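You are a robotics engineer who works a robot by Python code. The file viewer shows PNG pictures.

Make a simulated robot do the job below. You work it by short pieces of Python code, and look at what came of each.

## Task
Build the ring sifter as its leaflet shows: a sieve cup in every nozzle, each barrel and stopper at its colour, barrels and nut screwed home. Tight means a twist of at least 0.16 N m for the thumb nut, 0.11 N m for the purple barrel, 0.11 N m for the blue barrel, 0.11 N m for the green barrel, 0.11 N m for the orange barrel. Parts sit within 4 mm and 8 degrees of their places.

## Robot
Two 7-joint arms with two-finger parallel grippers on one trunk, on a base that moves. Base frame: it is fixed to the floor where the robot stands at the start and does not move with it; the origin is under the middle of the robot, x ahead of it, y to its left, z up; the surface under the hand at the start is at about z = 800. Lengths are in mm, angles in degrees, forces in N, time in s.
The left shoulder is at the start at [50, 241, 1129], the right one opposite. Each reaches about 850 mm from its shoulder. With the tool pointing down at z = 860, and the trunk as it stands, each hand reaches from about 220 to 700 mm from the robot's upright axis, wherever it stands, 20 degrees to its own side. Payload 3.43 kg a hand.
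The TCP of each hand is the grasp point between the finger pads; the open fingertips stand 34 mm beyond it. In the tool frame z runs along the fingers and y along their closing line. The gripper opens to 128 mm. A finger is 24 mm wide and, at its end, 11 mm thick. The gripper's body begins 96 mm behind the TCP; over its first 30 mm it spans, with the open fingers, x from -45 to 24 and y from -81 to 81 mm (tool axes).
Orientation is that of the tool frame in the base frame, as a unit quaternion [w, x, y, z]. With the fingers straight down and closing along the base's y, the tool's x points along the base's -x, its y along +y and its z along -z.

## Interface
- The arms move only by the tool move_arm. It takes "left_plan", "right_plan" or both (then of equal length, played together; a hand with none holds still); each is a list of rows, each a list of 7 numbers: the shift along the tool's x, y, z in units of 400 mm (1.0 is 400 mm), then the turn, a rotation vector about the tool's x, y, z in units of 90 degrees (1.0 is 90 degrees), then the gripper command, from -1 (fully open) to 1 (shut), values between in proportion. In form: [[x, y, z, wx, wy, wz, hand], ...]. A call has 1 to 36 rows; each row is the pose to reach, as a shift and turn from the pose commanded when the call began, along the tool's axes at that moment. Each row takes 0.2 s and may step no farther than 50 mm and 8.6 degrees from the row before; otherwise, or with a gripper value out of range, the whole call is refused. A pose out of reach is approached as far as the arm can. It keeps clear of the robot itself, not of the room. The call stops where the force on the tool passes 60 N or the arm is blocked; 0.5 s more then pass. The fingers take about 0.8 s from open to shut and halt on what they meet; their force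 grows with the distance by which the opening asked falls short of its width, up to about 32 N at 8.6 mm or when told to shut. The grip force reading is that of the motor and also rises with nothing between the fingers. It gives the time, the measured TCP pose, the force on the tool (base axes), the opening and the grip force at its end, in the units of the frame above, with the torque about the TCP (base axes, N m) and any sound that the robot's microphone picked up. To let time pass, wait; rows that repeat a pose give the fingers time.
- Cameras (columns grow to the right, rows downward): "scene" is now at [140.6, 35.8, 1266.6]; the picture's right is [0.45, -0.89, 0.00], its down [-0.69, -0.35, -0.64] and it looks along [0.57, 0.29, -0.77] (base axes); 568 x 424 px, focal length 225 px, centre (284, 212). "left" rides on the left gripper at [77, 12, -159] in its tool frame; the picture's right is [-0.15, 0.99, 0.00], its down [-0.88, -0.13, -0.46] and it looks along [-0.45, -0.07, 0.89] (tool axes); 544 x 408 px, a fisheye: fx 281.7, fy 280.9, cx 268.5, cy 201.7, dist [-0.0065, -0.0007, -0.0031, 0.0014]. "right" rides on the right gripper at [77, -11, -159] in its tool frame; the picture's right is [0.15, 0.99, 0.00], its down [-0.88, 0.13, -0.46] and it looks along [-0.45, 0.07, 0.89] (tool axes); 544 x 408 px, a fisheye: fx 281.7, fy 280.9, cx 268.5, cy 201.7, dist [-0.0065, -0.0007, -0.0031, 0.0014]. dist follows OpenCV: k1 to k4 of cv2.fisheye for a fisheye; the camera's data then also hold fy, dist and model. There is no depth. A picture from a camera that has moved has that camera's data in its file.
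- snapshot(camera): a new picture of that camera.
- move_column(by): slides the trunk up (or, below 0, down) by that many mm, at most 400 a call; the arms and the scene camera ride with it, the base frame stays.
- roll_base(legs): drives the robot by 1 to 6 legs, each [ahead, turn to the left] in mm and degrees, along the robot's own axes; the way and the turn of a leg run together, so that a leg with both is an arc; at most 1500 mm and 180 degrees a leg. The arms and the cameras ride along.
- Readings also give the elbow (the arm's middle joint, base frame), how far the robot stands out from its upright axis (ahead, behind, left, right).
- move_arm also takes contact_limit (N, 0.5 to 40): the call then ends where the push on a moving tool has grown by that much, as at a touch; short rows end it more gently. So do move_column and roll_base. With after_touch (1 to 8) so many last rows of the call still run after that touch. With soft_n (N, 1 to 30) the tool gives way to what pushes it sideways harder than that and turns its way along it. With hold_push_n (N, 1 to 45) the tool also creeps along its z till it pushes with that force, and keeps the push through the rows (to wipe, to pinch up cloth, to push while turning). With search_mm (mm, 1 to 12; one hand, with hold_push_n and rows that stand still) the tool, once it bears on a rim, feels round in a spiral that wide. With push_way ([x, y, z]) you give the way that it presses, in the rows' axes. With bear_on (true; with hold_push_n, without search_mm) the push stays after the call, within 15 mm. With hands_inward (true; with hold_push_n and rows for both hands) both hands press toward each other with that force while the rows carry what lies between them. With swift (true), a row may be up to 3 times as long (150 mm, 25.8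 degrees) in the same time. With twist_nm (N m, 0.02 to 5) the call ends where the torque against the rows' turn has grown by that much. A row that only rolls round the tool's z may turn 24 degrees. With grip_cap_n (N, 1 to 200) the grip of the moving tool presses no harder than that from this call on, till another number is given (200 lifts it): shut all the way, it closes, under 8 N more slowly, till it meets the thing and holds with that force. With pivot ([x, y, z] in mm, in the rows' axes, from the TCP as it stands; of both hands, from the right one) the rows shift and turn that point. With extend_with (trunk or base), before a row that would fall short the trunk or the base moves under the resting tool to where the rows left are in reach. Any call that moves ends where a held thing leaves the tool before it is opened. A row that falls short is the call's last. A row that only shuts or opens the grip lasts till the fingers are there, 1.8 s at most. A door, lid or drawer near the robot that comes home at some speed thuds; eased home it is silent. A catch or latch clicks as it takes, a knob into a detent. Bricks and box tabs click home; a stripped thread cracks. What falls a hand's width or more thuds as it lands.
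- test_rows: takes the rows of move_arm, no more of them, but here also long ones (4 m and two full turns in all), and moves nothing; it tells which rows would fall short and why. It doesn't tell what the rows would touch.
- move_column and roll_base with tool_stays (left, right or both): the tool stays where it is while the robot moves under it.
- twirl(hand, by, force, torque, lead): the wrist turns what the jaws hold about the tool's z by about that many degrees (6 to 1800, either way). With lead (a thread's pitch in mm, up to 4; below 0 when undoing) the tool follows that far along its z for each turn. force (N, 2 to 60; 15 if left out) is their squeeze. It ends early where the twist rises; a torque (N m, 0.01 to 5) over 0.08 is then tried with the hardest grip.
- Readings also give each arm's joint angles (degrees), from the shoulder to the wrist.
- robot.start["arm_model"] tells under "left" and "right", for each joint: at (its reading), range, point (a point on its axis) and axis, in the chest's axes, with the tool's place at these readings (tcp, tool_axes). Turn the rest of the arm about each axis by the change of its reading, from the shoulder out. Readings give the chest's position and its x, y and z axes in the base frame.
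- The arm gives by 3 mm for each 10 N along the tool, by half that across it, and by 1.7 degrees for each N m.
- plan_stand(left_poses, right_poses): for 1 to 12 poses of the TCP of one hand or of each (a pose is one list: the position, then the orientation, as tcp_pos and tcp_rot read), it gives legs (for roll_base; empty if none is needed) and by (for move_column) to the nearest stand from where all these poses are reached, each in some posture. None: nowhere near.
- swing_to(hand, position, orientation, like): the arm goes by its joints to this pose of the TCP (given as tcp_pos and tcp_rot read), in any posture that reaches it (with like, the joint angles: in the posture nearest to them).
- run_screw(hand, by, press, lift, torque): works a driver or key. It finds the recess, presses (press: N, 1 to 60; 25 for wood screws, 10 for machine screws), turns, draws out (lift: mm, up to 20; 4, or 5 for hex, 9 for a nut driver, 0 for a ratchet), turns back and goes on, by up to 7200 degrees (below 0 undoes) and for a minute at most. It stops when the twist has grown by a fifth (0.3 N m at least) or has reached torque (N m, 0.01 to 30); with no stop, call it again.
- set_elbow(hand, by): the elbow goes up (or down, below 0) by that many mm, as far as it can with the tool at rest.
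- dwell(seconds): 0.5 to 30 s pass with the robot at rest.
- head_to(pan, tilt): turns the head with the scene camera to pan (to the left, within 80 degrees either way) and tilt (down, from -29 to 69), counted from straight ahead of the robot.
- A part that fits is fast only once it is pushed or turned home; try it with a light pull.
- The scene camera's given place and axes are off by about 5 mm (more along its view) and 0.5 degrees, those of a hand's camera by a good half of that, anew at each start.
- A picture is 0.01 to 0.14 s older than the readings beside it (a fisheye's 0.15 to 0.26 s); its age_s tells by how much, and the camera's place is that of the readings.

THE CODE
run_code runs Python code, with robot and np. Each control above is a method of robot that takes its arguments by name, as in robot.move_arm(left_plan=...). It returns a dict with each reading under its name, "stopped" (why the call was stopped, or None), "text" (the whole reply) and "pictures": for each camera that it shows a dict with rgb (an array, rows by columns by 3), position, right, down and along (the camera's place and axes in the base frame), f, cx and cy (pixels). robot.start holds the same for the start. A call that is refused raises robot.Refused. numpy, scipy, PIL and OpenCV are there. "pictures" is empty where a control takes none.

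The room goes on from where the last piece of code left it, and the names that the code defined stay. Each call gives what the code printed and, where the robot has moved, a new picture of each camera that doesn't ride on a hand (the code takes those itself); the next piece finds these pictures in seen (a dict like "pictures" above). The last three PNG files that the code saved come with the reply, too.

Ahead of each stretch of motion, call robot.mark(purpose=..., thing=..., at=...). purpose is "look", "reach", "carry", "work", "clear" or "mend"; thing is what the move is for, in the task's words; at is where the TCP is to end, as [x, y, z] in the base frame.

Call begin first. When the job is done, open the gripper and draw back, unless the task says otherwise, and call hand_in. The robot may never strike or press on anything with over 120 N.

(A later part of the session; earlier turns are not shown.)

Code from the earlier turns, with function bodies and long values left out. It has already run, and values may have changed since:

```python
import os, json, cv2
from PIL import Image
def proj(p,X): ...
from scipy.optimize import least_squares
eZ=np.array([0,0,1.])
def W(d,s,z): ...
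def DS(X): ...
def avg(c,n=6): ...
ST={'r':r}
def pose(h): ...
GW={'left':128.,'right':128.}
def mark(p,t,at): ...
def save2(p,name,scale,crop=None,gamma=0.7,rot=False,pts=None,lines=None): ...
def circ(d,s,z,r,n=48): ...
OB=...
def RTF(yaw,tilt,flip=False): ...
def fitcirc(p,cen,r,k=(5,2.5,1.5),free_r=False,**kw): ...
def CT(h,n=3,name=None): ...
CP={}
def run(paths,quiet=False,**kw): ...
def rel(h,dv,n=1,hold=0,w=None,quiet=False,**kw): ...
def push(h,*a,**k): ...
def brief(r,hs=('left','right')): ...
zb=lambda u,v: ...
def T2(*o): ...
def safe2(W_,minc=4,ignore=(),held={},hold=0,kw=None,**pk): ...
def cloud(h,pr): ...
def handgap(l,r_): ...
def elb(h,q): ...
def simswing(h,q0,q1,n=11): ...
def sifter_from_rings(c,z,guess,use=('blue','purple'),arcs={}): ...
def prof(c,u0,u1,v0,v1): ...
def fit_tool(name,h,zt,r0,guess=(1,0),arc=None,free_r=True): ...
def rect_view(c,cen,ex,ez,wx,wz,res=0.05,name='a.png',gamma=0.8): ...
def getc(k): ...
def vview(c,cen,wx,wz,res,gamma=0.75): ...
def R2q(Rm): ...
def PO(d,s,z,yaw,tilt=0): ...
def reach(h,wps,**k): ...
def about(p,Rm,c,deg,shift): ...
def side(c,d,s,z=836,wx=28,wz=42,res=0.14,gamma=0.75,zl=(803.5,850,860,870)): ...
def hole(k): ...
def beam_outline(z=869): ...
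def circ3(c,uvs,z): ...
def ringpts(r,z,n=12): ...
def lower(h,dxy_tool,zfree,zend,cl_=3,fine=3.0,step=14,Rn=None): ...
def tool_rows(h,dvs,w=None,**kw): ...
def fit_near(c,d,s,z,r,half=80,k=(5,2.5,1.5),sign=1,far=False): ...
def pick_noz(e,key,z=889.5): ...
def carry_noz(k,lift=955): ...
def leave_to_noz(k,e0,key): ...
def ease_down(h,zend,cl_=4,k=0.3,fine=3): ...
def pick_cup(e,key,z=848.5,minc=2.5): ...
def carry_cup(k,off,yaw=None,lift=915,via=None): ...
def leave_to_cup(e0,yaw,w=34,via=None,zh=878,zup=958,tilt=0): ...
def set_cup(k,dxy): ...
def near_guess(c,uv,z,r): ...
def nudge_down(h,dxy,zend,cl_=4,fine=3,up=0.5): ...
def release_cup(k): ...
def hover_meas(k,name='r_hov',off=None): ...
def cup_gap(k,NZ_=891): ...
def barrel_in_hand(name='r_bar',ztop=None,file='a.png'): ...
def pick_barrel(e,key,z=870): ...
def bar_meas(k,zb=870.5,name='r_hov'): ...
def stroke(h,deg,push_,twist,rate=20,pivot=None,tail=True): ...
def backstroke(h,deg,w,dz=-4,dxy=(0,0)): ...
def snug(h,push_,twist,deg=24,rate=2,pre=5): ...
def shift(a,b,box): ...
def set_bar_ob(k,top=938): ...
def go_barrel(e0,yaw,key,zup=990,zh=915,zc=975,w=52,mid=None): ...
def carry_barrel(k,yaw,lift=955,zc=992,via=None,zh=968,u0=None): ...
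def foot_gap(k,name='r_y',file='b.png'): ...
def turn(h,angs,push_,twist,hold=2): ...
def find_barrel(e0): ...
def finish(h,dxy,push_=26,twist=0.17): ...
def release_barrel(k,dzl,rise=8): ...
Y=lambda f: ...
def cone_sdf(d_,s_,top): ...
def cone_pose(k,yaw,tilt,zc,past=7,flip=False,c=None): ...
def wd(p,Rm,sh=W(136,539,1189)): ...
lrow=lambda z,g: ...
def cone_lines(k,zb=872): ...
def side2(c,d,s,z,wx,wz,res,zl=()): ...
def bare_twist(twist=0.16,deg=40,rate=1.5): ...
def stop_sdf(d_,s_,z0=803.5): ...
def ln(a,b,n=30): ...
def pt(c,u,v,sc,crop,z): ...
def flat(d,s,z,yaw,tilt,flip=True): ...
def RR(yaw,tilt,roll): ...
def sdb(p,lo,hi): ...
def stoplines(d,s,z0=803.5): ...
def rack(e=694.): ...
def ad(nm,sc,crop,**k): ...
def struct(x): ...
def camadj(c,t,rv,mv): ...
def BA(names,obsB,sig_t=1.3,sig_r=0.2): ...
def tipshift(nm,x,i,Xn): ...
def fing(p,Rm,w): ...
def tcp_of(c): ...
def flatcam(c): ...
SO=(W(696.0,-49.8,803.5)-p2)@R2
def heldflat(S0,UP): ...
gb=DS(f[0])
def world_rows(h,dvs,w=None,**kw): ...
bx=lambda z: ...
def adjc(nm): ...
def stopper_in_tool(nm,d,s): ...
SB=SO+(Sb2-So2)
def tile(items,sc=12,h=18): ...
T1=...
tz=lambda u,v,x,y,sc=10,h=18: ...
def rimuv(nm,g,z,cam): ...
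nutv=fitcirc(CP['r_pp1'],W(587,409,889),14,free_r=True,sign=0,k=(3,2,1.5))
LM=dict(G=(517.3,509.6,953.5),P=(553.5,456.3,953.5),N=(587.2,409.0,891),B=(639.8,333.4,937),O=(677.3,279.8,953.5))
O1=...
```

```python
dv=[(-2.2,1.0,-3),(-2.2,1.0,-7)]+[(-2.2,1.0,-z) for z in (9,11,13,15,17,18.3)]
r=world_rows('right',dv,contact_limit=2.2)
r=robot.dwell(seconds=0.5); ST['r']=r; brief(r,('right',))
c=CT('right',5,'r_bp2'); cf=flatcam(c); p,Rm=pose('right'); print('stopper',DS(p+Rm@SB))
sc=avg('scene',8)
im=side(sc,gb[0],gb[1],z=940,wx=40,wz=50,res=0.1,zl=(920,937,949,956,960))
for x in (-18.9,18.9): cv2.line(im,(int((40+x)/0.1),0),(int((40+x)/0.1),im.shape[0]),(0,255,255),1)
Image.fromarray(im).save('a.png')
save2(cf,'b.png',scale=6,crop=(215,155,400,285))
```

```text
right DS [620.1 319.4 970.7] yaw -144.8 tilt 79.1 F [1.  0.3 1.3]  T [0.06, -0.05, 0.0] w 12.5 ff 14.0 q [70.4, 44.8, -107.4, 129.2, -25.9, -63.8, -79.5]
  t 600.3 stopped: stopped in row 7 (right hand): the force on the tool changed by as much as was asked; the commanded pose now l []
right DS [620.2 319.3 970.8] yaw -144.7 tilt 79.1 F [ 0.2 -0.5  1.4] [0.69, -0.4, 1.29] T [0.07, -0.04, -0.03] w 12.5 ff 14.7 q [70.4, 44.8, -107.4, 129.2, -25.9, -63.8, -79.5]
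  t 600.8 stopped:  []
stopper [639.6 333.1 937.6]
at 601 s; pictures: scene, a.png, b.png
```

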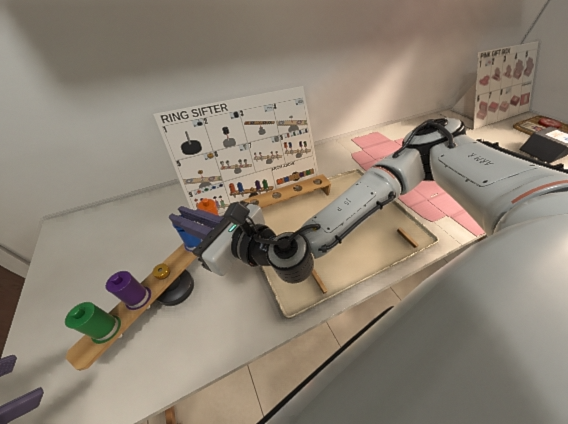

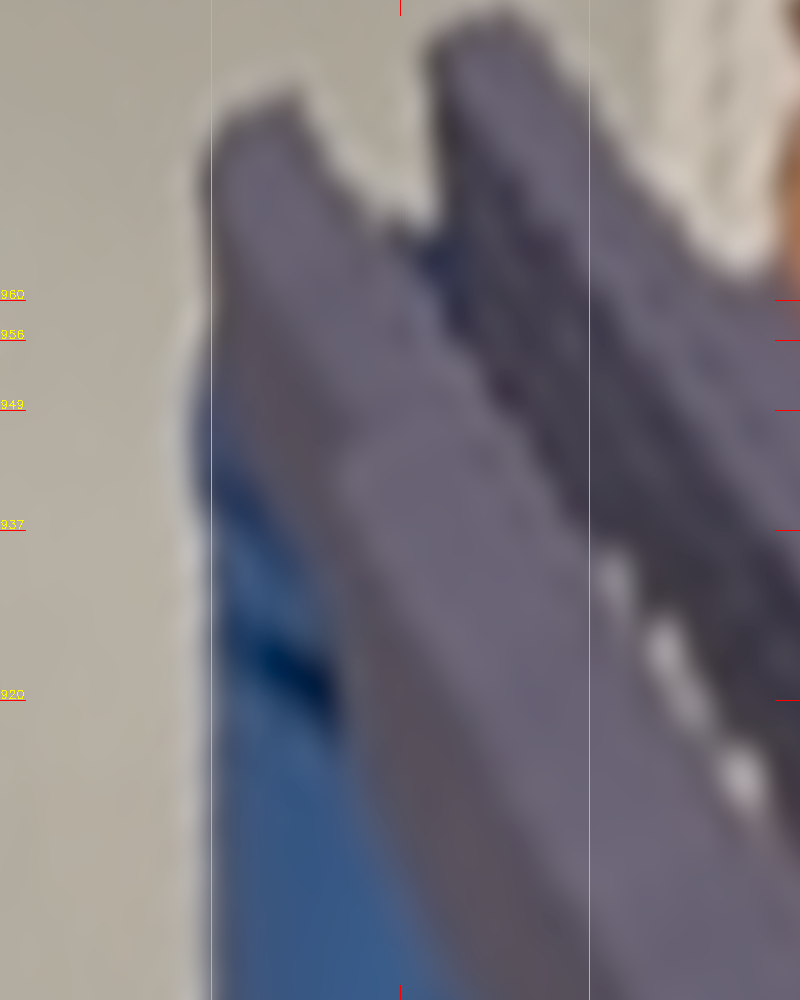

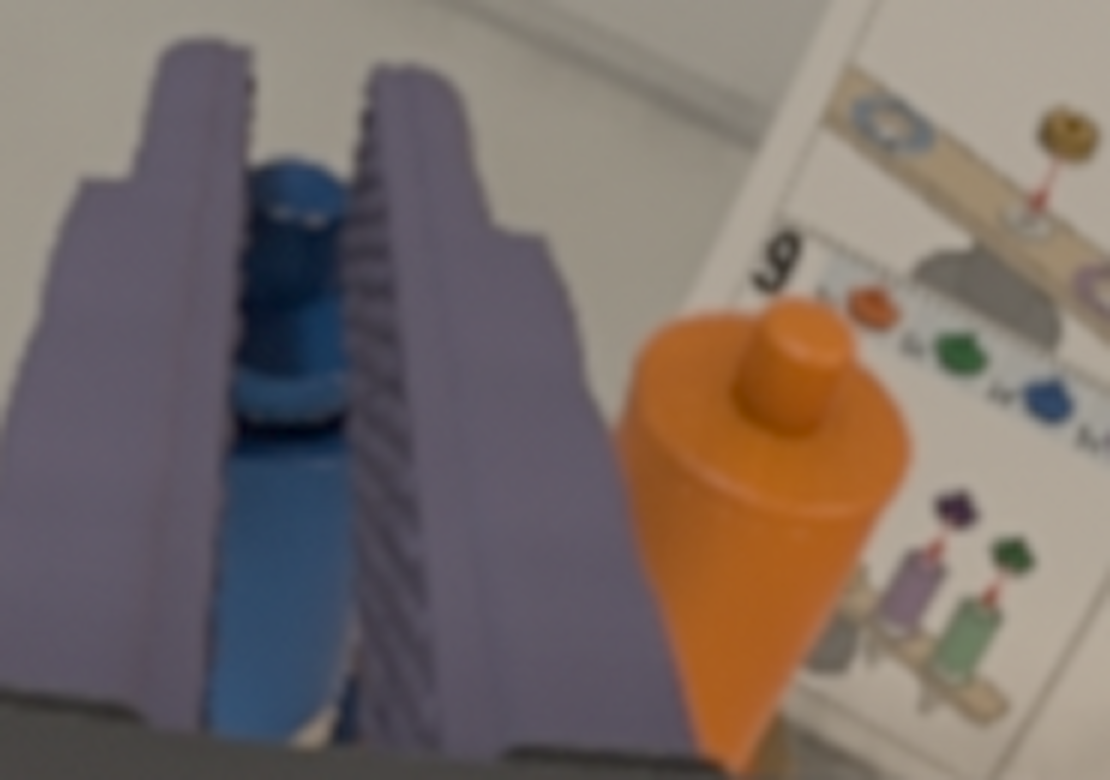

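```python
c=CP['r_bp2']; cf=flatcam(c); crop=(245,205,285,245); p,Rm=pose('right'); S_=DS(p+Rm@SB)
save2(cf,'a.png',scale=22,crop=crop,gamma=0.45)
save2(cf,'b.png',scale=22,crop=crop,gamma=0.45,lines=[circ(S_[0],S_[1],S_[2],15),circ(S_[0],S_[1],S_[2],18.7),circ(S_[0],S_[1],S_[2]+7,19.5),circ(S_[0],S_[1],S_[2]+10,19.5)])
im=c['rgb'].astype(float)
for u in (258,261,264,267,270): print(u,np.round(im[220:236,u-1:u+2,2].mean(1)).astype(int))
print(DS(cf['position']),S_)
```

```text
258 [57 54 47 39 31 18  9 10 17 26 34 46 55 59 59 59]
261 [60 58 52 44 34 19  9 10 17 29 39 48 56 61 62 63]
264 [61 58 53 45 35 19  9 10 19 33 44 53 59 62 63 64]
267 [59 55 50 42 33 18  9 13 23 36 46 57 65 64 63 64]
270 [55 53 47 35 21 12 13 22 33 41 49 58 64 63 62 62]
[ 501.7  246.7 1073.7] [639.6 333.1 937.6]
at 601 s; pictures: a.png, b.png
```

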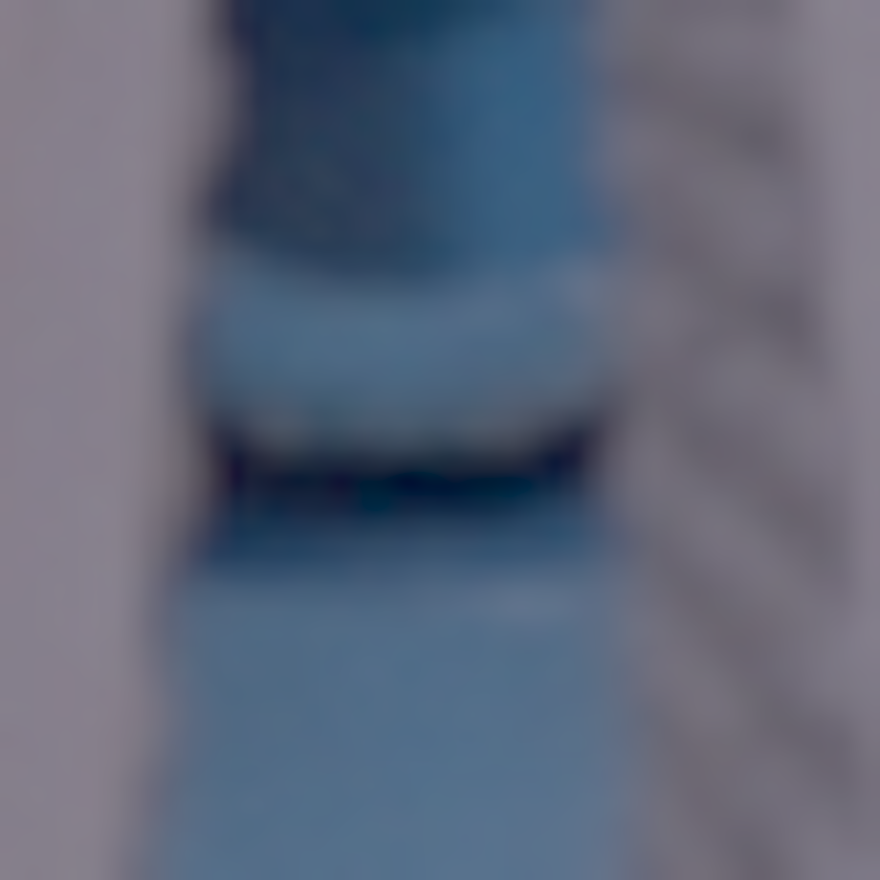

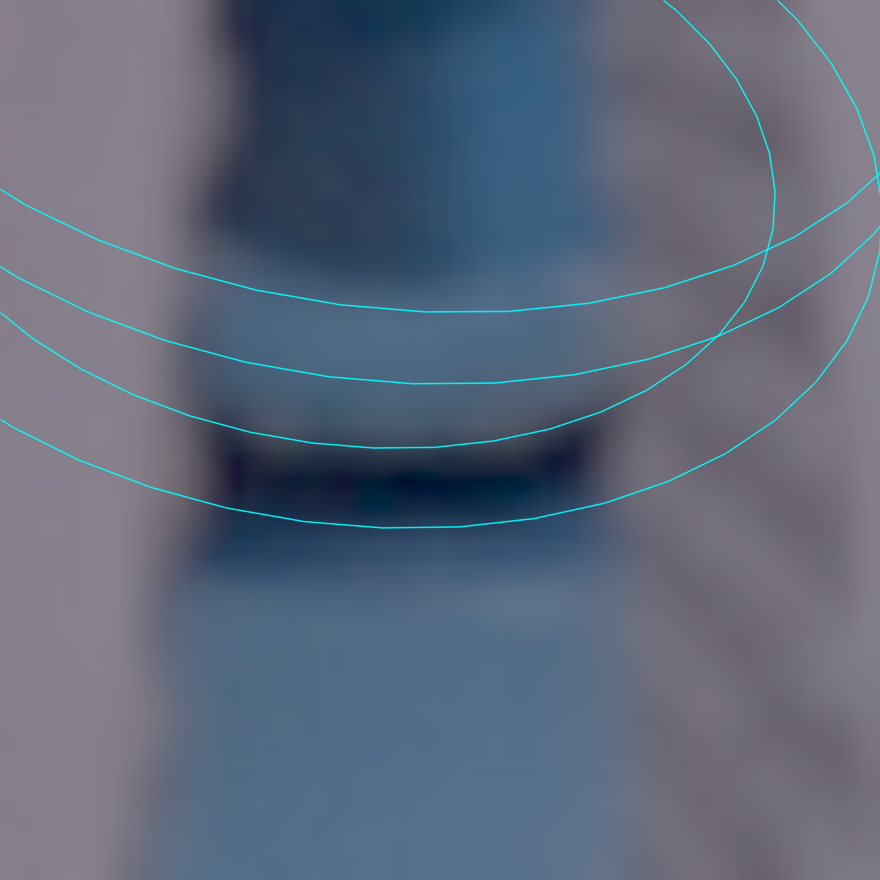

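```python
dv=[(-2.1,-1.1,1.0),(-2.2,-1.1,0.5)]+[(-2.2,-1.1,-z) for z in (1.5,3.5,5.5,7.3)]
r=world_rows('right',dv,contact_limit=2.5)
r=robot.dwell(seconds=0.5); ST['r']=r; brief(r,('right',))
c=CT('right',5,'r_bp3'); cf=flatcam(c); p,Rm=pose('right'); print('stopper',DS(p+Rm@SB))
sc=avg('scene',8)
im=side(sc,gb[0],gb[1],z=940,wx=40,wz=50,res=0.1,zl=(920,937,949,956,960))
for x in (-18.9,18.9): cv2.line(im,(int((40+x)/0.1),0),(int((40+x)/0.1),im.shape[0]),(0,255,255),1)
Image.fromarray(im).save('a.png')
save2(cf,'b.png',scale=6,crop=(215,155,400,285),gamma=0.55)
```

```text
right DS [617.  320.  971.4] yaw -144.7 tilt 79.1 F [-0.5 -0.6  2.4]  T [0.04, -0.04, -0.02] w 12.5 ff 14.6 q [70.0, 44.8, -107.3, 129.7, -26.2, -64.3, -79.7]
  t 602.3 stopped: stopped in row 5 (right hand): the force on the tool changed by as much as was asked; the commanded pose now l []
right DS [617.  319.9 971.4] yaw -144.7 tilt 79.1 F [-0.3 -1.   2.2] [0.21, 0.15, 1.28] T [0.06, -0.03, 0.02] w 12.5 ff 14.5 q [70.0, 44.8, -107.3, 129.6, -26.2, -64.3, -79.7]
  t 602.8 stopped:  []
stopper [636.5 333.7 938.2]
at 603 s; pictures: scene, a.png, b.png
```

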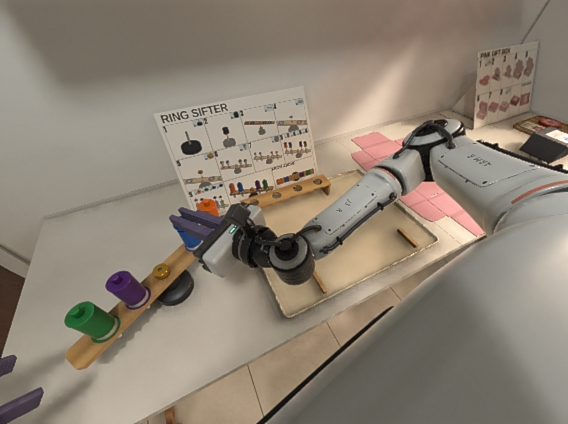

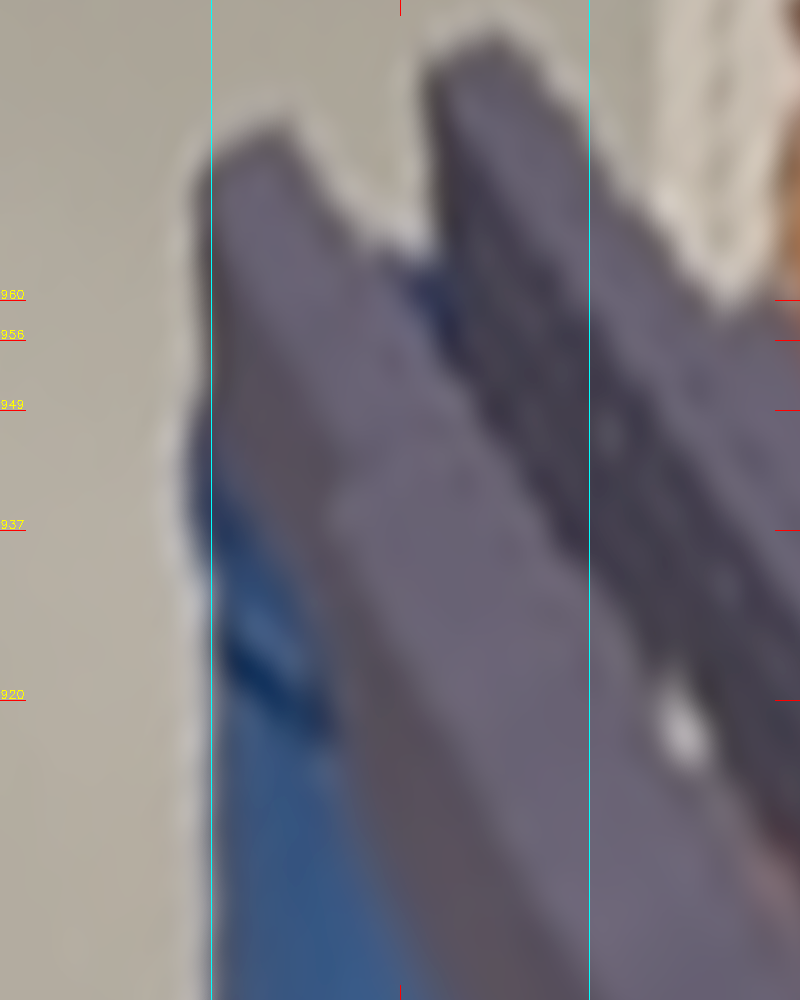

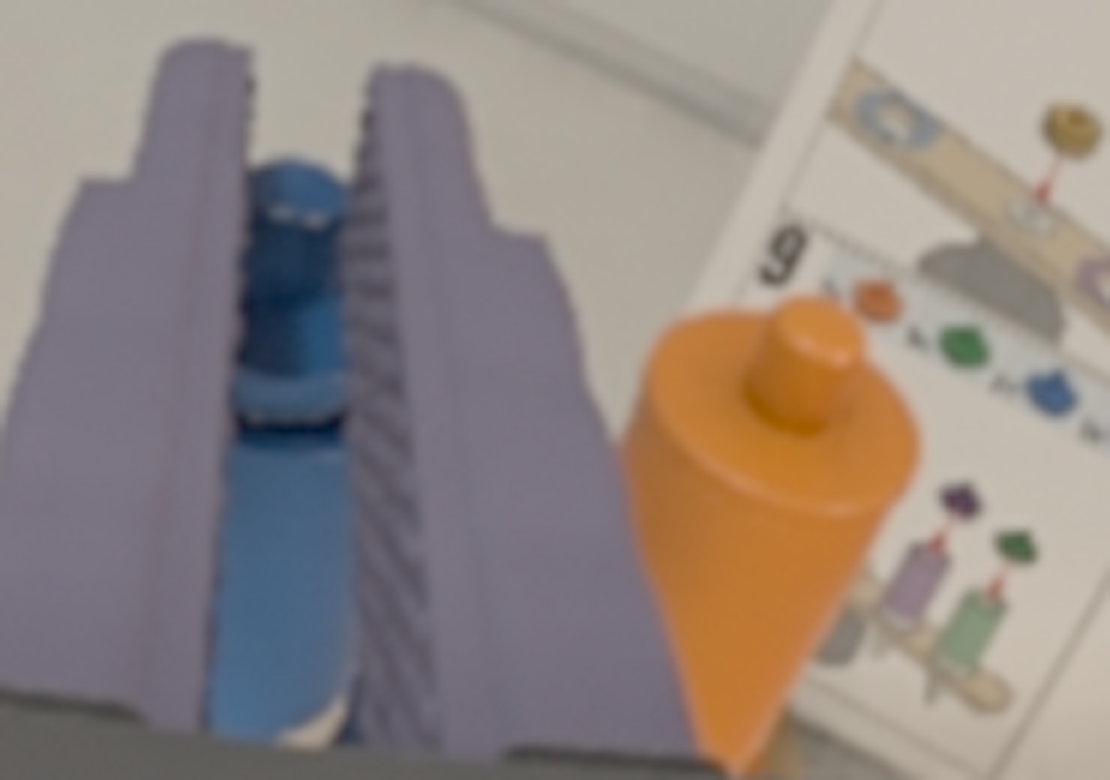

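```python
c=CP['r_bp3']; cf=flatcam(c); crop=(245,205,285,245)
save2(cf,'a.png',scale=22,crop=crop,gamma=0.45)
im=c['rgb'].astype(float)
for u in (256,258,261,264,267,270): print(u,np.round(im[220:236,u-1:u+2,2].mean(1)).astype(int))
def pair(n1,n2,crop,sc): 
    o=[]
    for nm in (n1,n2): save2(CP[nm],'t.png',scale=sc,crop=crop,gamma=0.5); o.append(np.array(Image.open('t.png')))
    return np.hstack(o)
Image.fromarray(np.hstack([pair('r_op2','r_bp2',(243,215,283,285),9),pair('r_bp3','r_op1',(243,215,283,285),9)])).save('b.png')
import os; os.remove('t.png')
save2(cf,'a.png',scale=22,crop=crop,gamma=0.45)
```

```text
256 [53 50 43 36 28 18 16 23 31 43 54 60 61 61 61 63]
258 [58 55 48 40 35 22 16 22 30 40 53 61 62 63 64 64]
261 [61 59 52 44 36 22 14 21 31 40 53 61 64 66 66 67]
264 [63 60 54 46 37 22 14 23 34 43 53 61 66 68 68 69]
267 [62 58 52 45 36 22 15 24 35 45 57 64 66 66 68 69]
270 [60 57 51 39 23 15 18 27 37 48 63 68 66 65 65 66]
at 603 s; pictures: b.png, a.png
```

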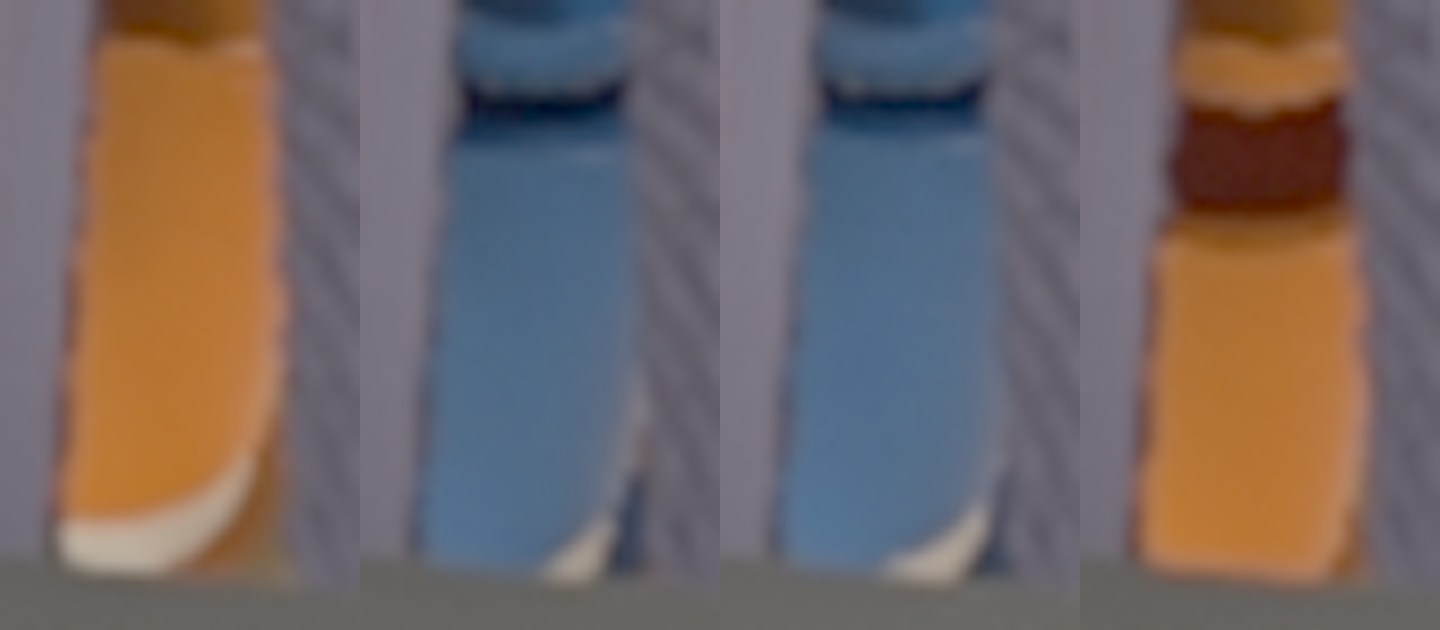

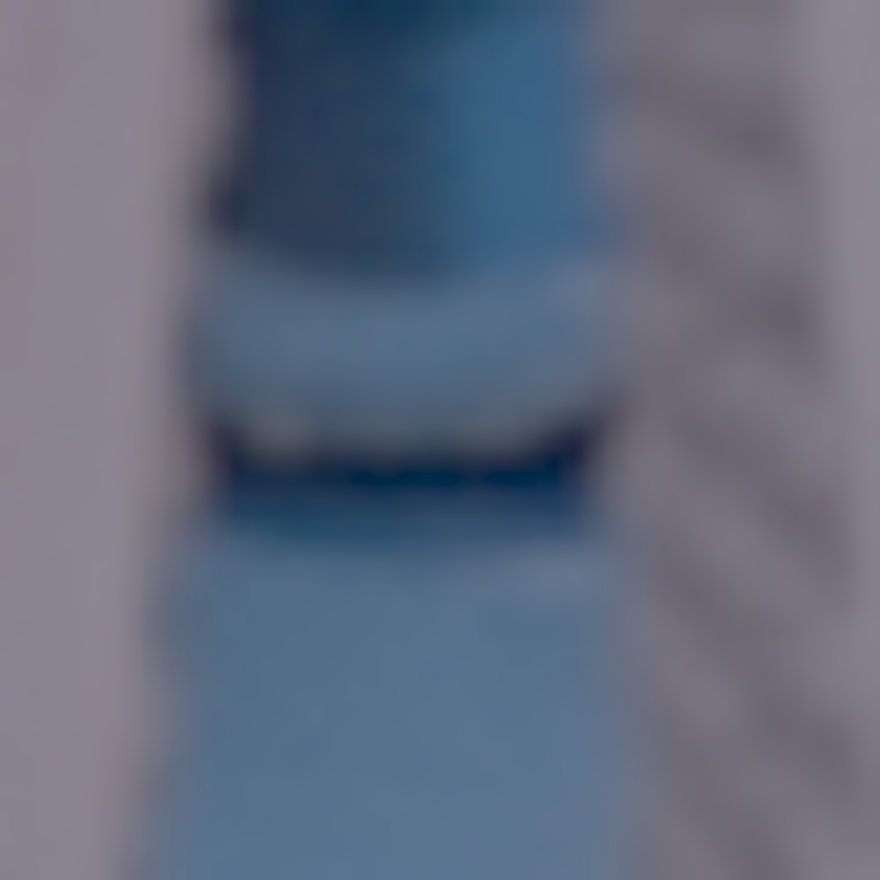

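```python
ims=[]
for nm,S0 in (('r_op2',SO),('r_bp2',SB),('r_bp3',SB)):
    cf=flatcam(CP[nm]); p_,R_=tcp_of(CP[nm]); S_=DS(p_+R_@S0); ztop=S_[2]+(7 if nm=='r_op2' else 0)
    v=W(S_[0],S_[1],900)-cf['position']; v[2]=0; v/=np.linalg.norm(v); ex=np.cross(v,eZ)
    im=rect_view(cf,W(S_[0],S_[1],ztop-50),ex,eZ,0.1+25,30,0.07,gamma=0.5).copy()[:,330:]
    for x in (16,17,18,19,20,21,22): cv2.line(im,(int((25.1+x)/0.07)-330,0),(int((25.1+x)/0.07)-330,im.shape[0] if x==19 else 40),(0,255,255),1)
    ims.append(im)
Image.fromarray(np.hstack(ims)).save('a.png')
```

```text
at 603 s; pictures: a.png
```

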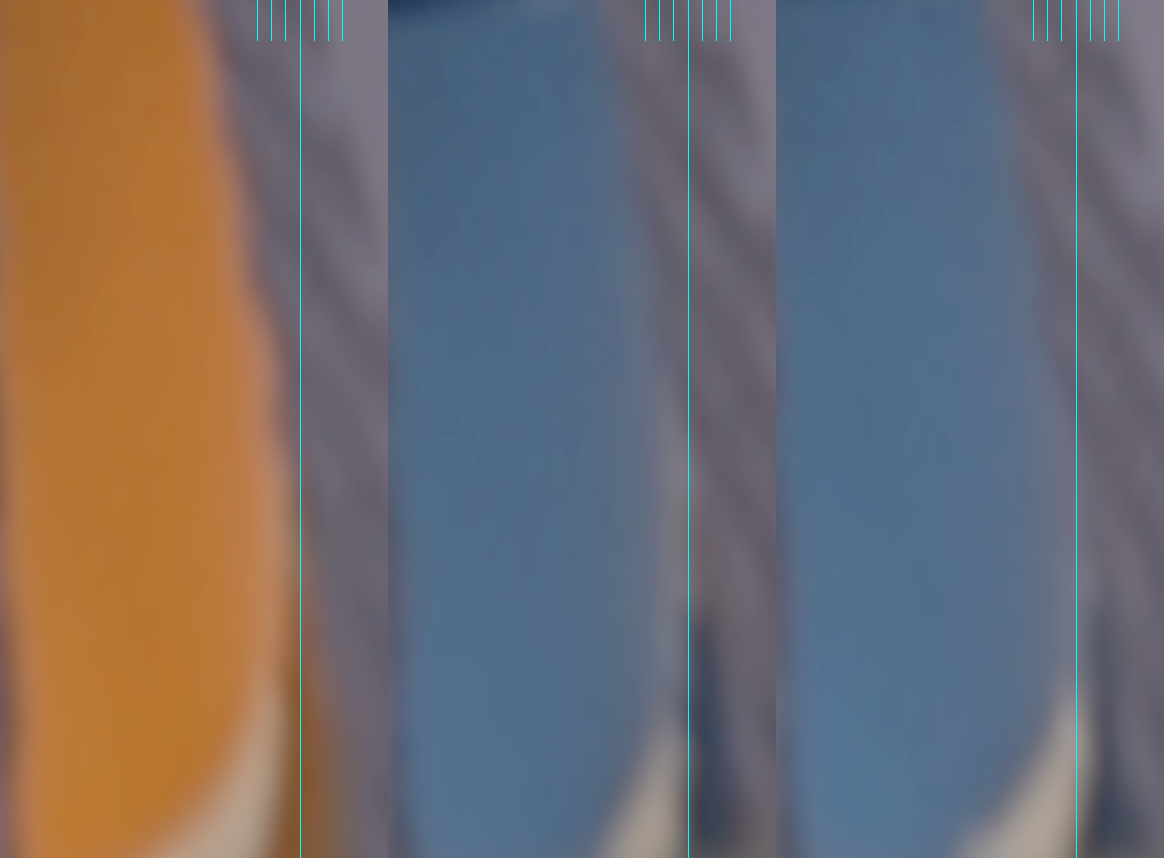

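```python
mark('mend','blue stopper',W(618,318,963))
r=world_rows('right',[(-0.3,-1.0,1.2),(-0.3,-2.0,1.2),(-0.3,-2.0,1.2),(-0.3,-2.0,1.2)])
def bluecheck(nm):
    c=CT('right',5,nm); cf=flatcam(c); p_,R_=tcp_of(c); S_=DS(p_+R_@SB); print('stopper',S_)
    v=W(S_[0],S_[1],900)-cf['position']; v[2]=0; v/=np.linalg.norm(v); ex=np.cross(v,eZ)
    im=rect_view(cf,W(S_[0],S_[1],S_[2]-50),ex,eZ,0.1+25,30.8,0.07,gamma=0.5).copy()[:880,330:]
    for x in (16,17,18,19,20,21,22): cv2.line(im,(int((25.1+x)/0.07)-330,0),(int((25.1+x)/0.07)-330,im.shape[0] if x==19 else 40),(0,255,255),1)
    save2(cf,'a.png',scale=22,crop=(245,205,285,245),gamma=0.45); a=np.array(Image.open('a.png'))
    Image.fromarray(np.hstack([a,im[:880]])).save('a.png')
    sc=avg('scene',8)
    im=side(sc,gb[0],gb[1],z=940,wx=40,wz=50,res=0.1,zl=(920,937,949,956,960))
    for x in (-18.9,18.9): cv2.line(im,(int((40+x)/0.1),0),(int((40+x)/0.1),im.shape[0]),(0,255,255),1)
    Image.fromarray(im).save('b.png')
bluecheck('r_bp4')
```

```text
right DS [615.7 315.8 972.5] yaw -144.7 tilt 79.0 F [0.1 0.2 0.6] [0.22, -0.28, 0.11] T [0.0, 0.01, 0.01] w 12.5 ff 14.6 q [70.3, 45.6, -107.4, 130.2, -26.0, -64.0, -79.8]
  t 603.7 stopped:  []
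stopper [635.  329.6 939.2]
at 604 s; pictures: scene, a.png, b.png
```

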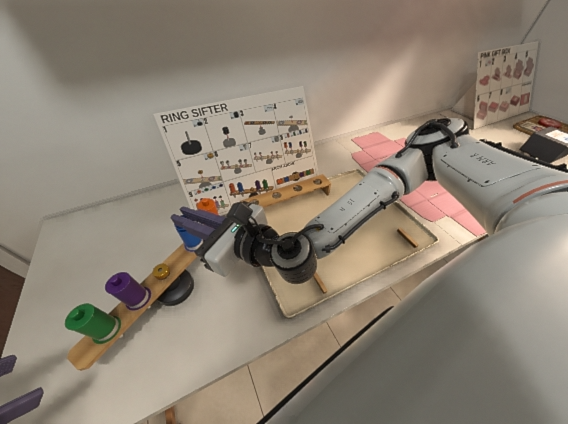

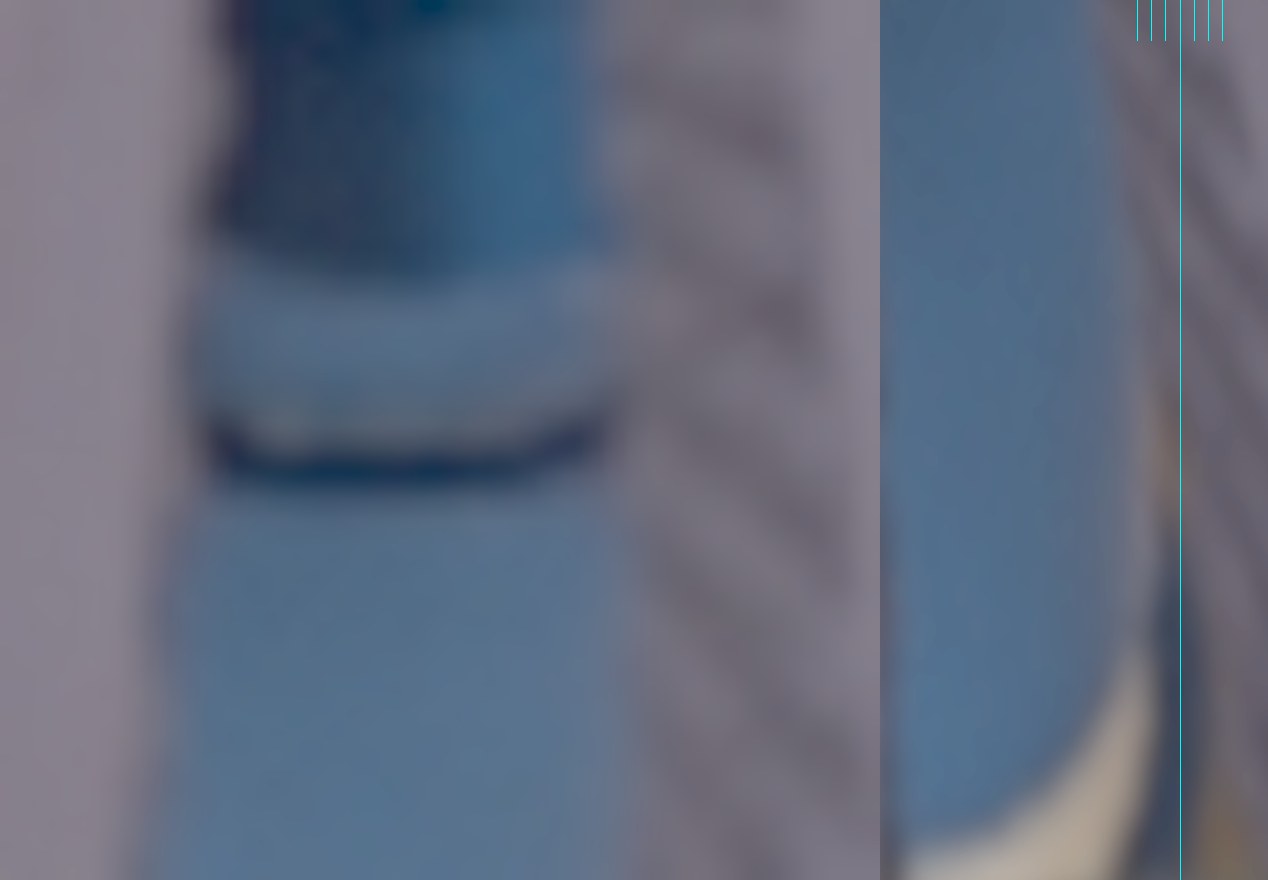

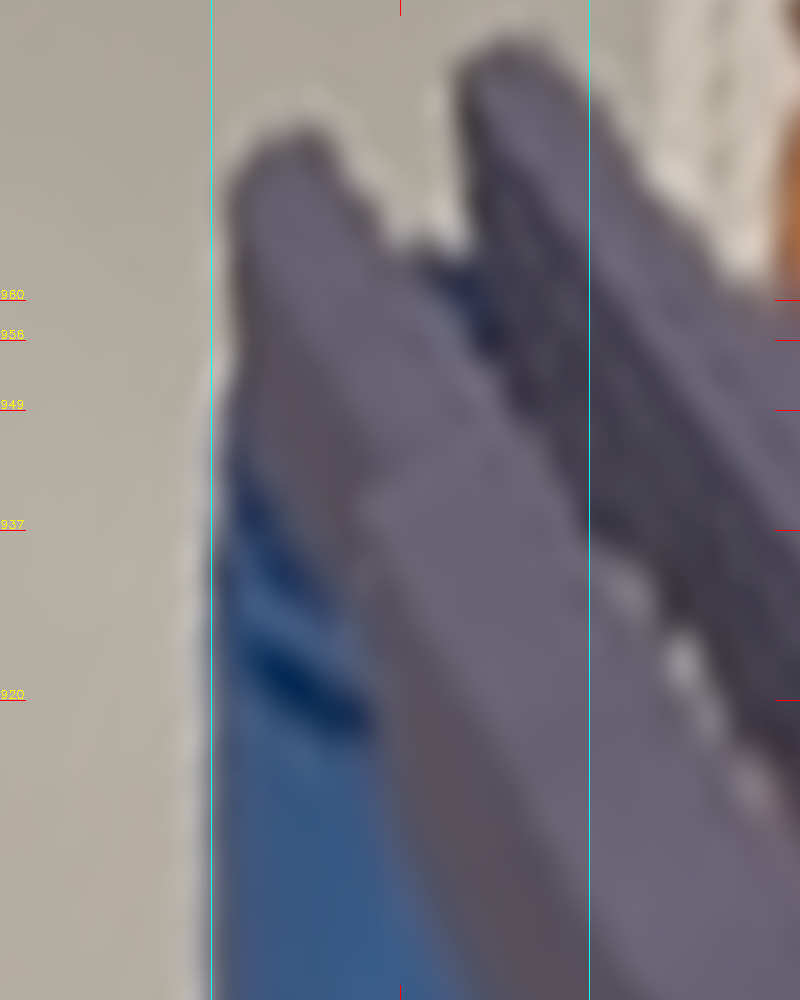

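```python
r=world_rows('right',[(0.8,2.1,0.8),(0.8,2.1,0.5),(0.8,2.1,0.5)])
bluecheck('r_bp5')
```

```text
right DS [618.4 319.1 973.2] yaw -144.7 tilt 78.9 F [ 0.8 -0.6  0.9]  T [0.0, 0.0, 0.02] w 12.5 ff 14.3 q [70.3, 45.0, -107.2, 129.7, -25.7, -64.1, -79.9]
  t 604.4 stopped:  []
stopper [637.8 332.8 939.9]
at 604 s; pictures: scene, a.png, b.png
```

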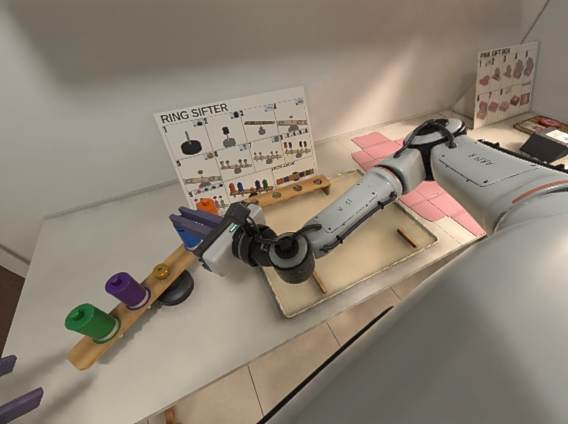

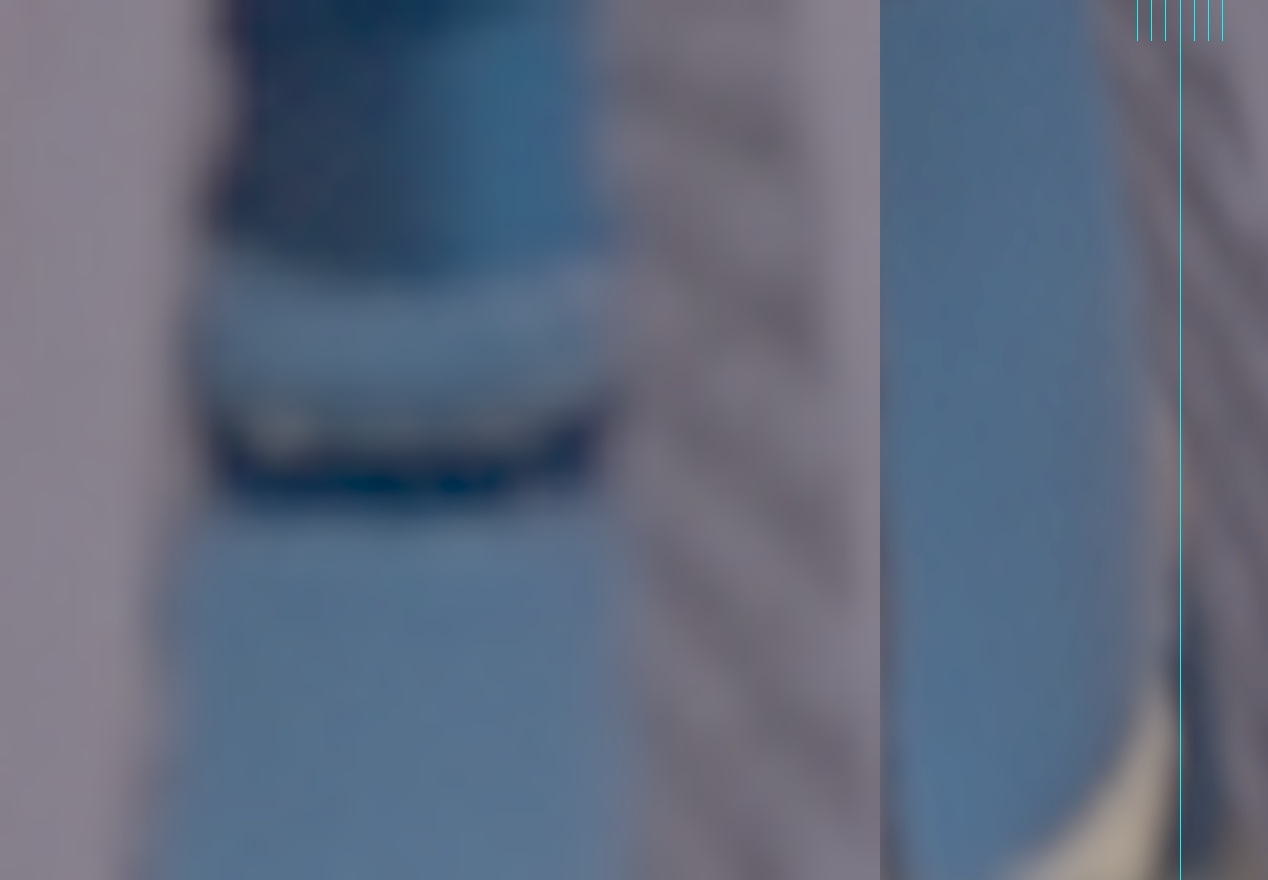

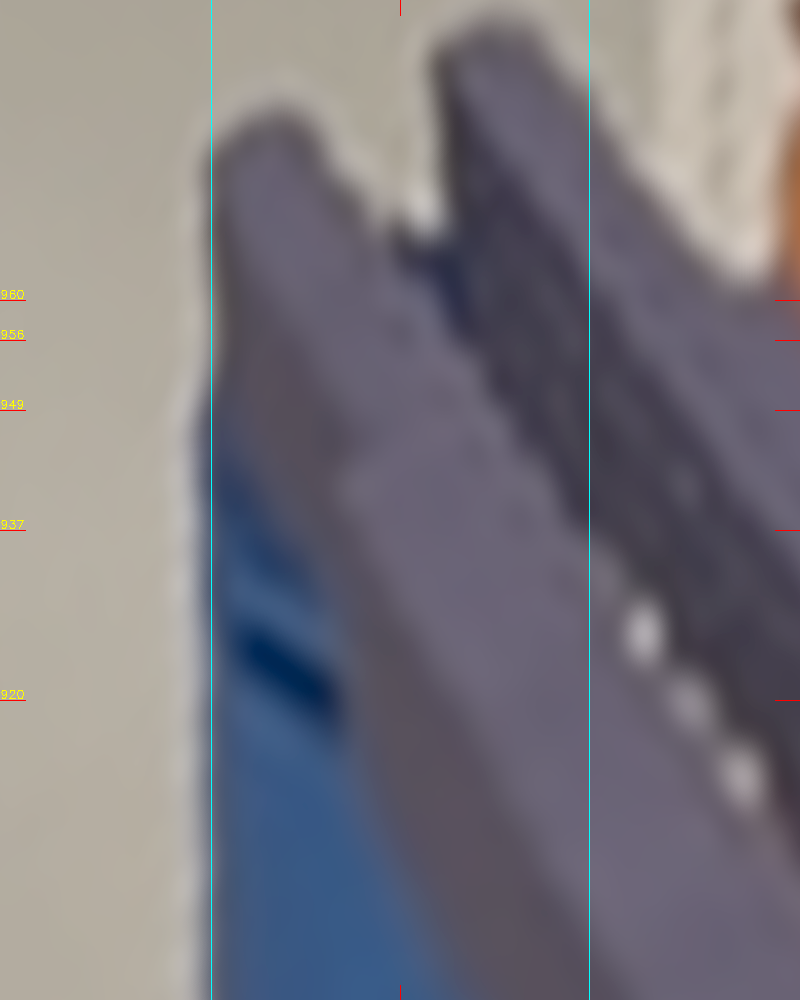

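```python
mark('carry','blue stopper',W(618.5,319,964))
dv=[(0.6,0.3,-z) for z in (1,2.5,4.5,6.5,8.5)]
r=world_rows('right',dv,contact_limit=2.5)
r=robot.dwell(seconds=0.5); ST['r']=r; brief(r,('right',))
bluecheck('r_bp6')
```

```text
right DS [619.1 318.8 962.9] yaw -144.8 tilt 79.1 F [-0.2  0.3  1. ]  T [0.06, 0.0, -0.05] w 12.5 ff 14.5 q [69.2, 45.0, -107.4, 128.6, -27.4, -63.5, -79.0]
  t 606.3 stopped: stopped in row 5 (right hand): the force on the tool changed by as much as was asked; the commanded pose now l []
right DS [619.1 318.8 963. ] yaw -144.8 tilt 79.1 F [1.2 0.3 1.1] [-0.06, 0.4, 1.24] T [0.01, -0.01, -0.02] w 12.5 ff 14.8 q [69.2, 45.0, -107.4, 128.6, -27.3, -63.5, -79.0]
  t 606.8 stopped:  []
stopper [638.6 332.5 929.8]
at 607 s; pictures: scene, a.png, b.png
```

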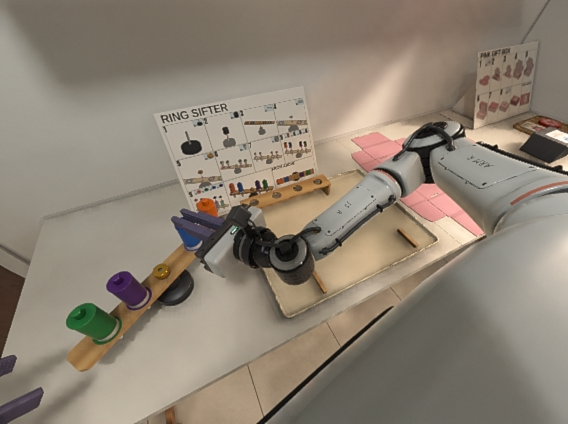

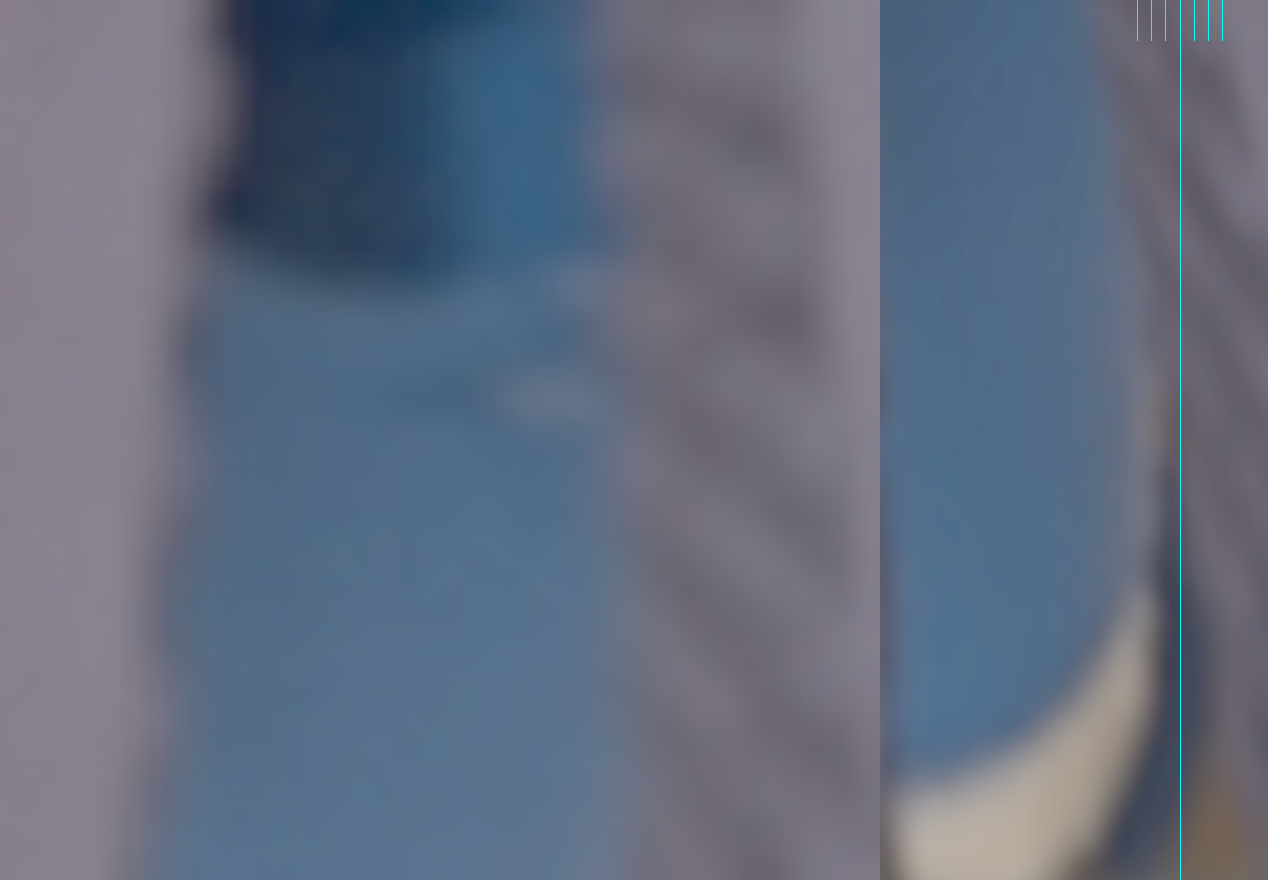

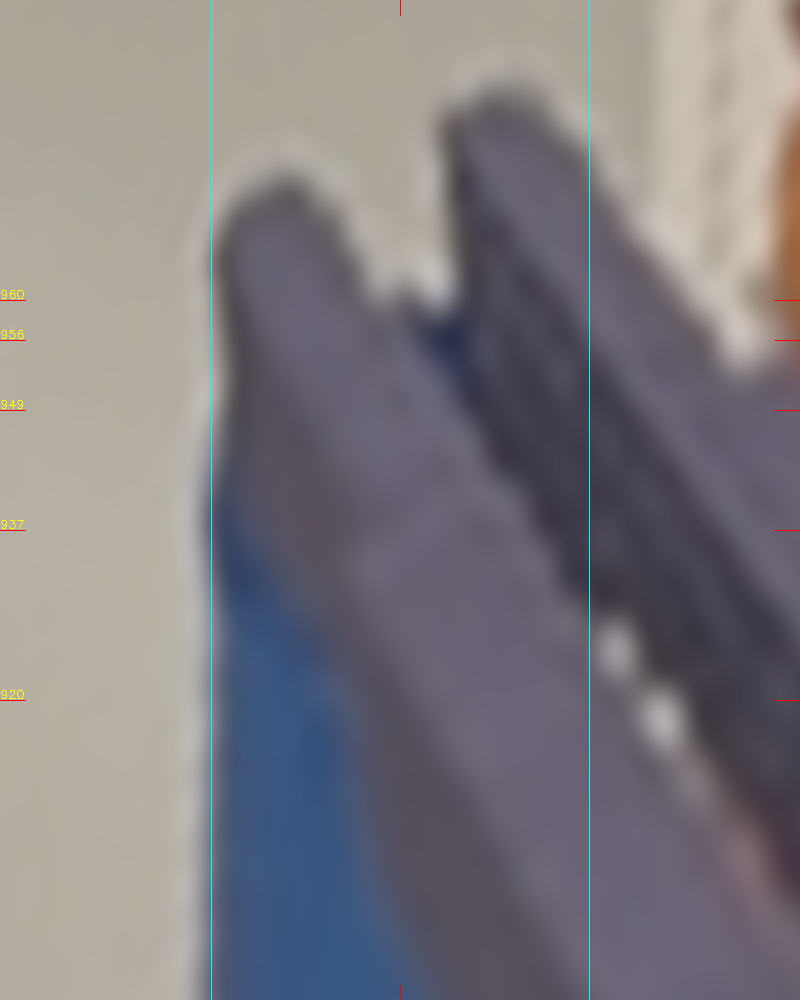

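```python
OB['sb_']=stop_sdf(638.6,332.5,929.8)
p,Rm=pose('right'); pl,Rl=pose('left')
end=W(550,215,935)
mark('clear','blue stopper',end)
r=world_rows('right',[(0,0,0.8)]*3,w=28); GW['right']=28
p,Rm=pose('right')
wr=[(p-Rm[:,2]*55+eZ*3,None,30),(end,RTF(45,76,True),70)]
wl=[(pl-Rl[:,2]*65,None,70)]
r=safe2({'right':wr,'left':wl},minc=2,hold=2)
c=CT('right',6,'r_end'); cl=CT('left',6,'l_end'); sc=avg('scene',8)
save2(c,'a.png',scale=2); save2(sc,'b.png',scale=6,crop=(55,185,235,375)); save2(cl,'c.png',scale=2)
```

```text
right DS [618.3 319.  966.1] yaw -144.9 tilt 78.8 F [0.2 0.4 0. ] [0.45, 0.08, -0.18] T [0.0, 0.0, 0.0] w 27.8 ff 0.0 q [69.4, 44.9, -107.4, 128.9, -26.7, -63.7, -79.5]
  t 607.7 stopped:  []
right clear (7.6, 'fL', 'sb_', 0)
left clear (55.5, 'fR', 'beam', 0)
hands gap 245.5 rows 6
right DS [549.2 215.9 934.1] yaw -134.9 tilt 76.2 F [-0.1  0.4  0.4] [0.25, -0.17, -0.35] T [0.0, -0.01, 0.02] w 69.7 ff 0.0 q [63.6, 74.3, -114.5, 137.6, -53.9, -39.7, -67.3]
left DS [431.6 637.9 994.1] yaw -54.9 tilt 40.4 F [-0.3  0.5 -1. ] [-0.51, -0.36, 0.25] T [-0.02, 0.01, 0.0] w 69.3 ff 0.0 q [79.5, 98.5, -82.3, 127.0, 117.1, -55.8, -45.8]
  t 609.4 stopped:  []
at 609 s; pictures: scene, a.png, b.png, c.png
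```

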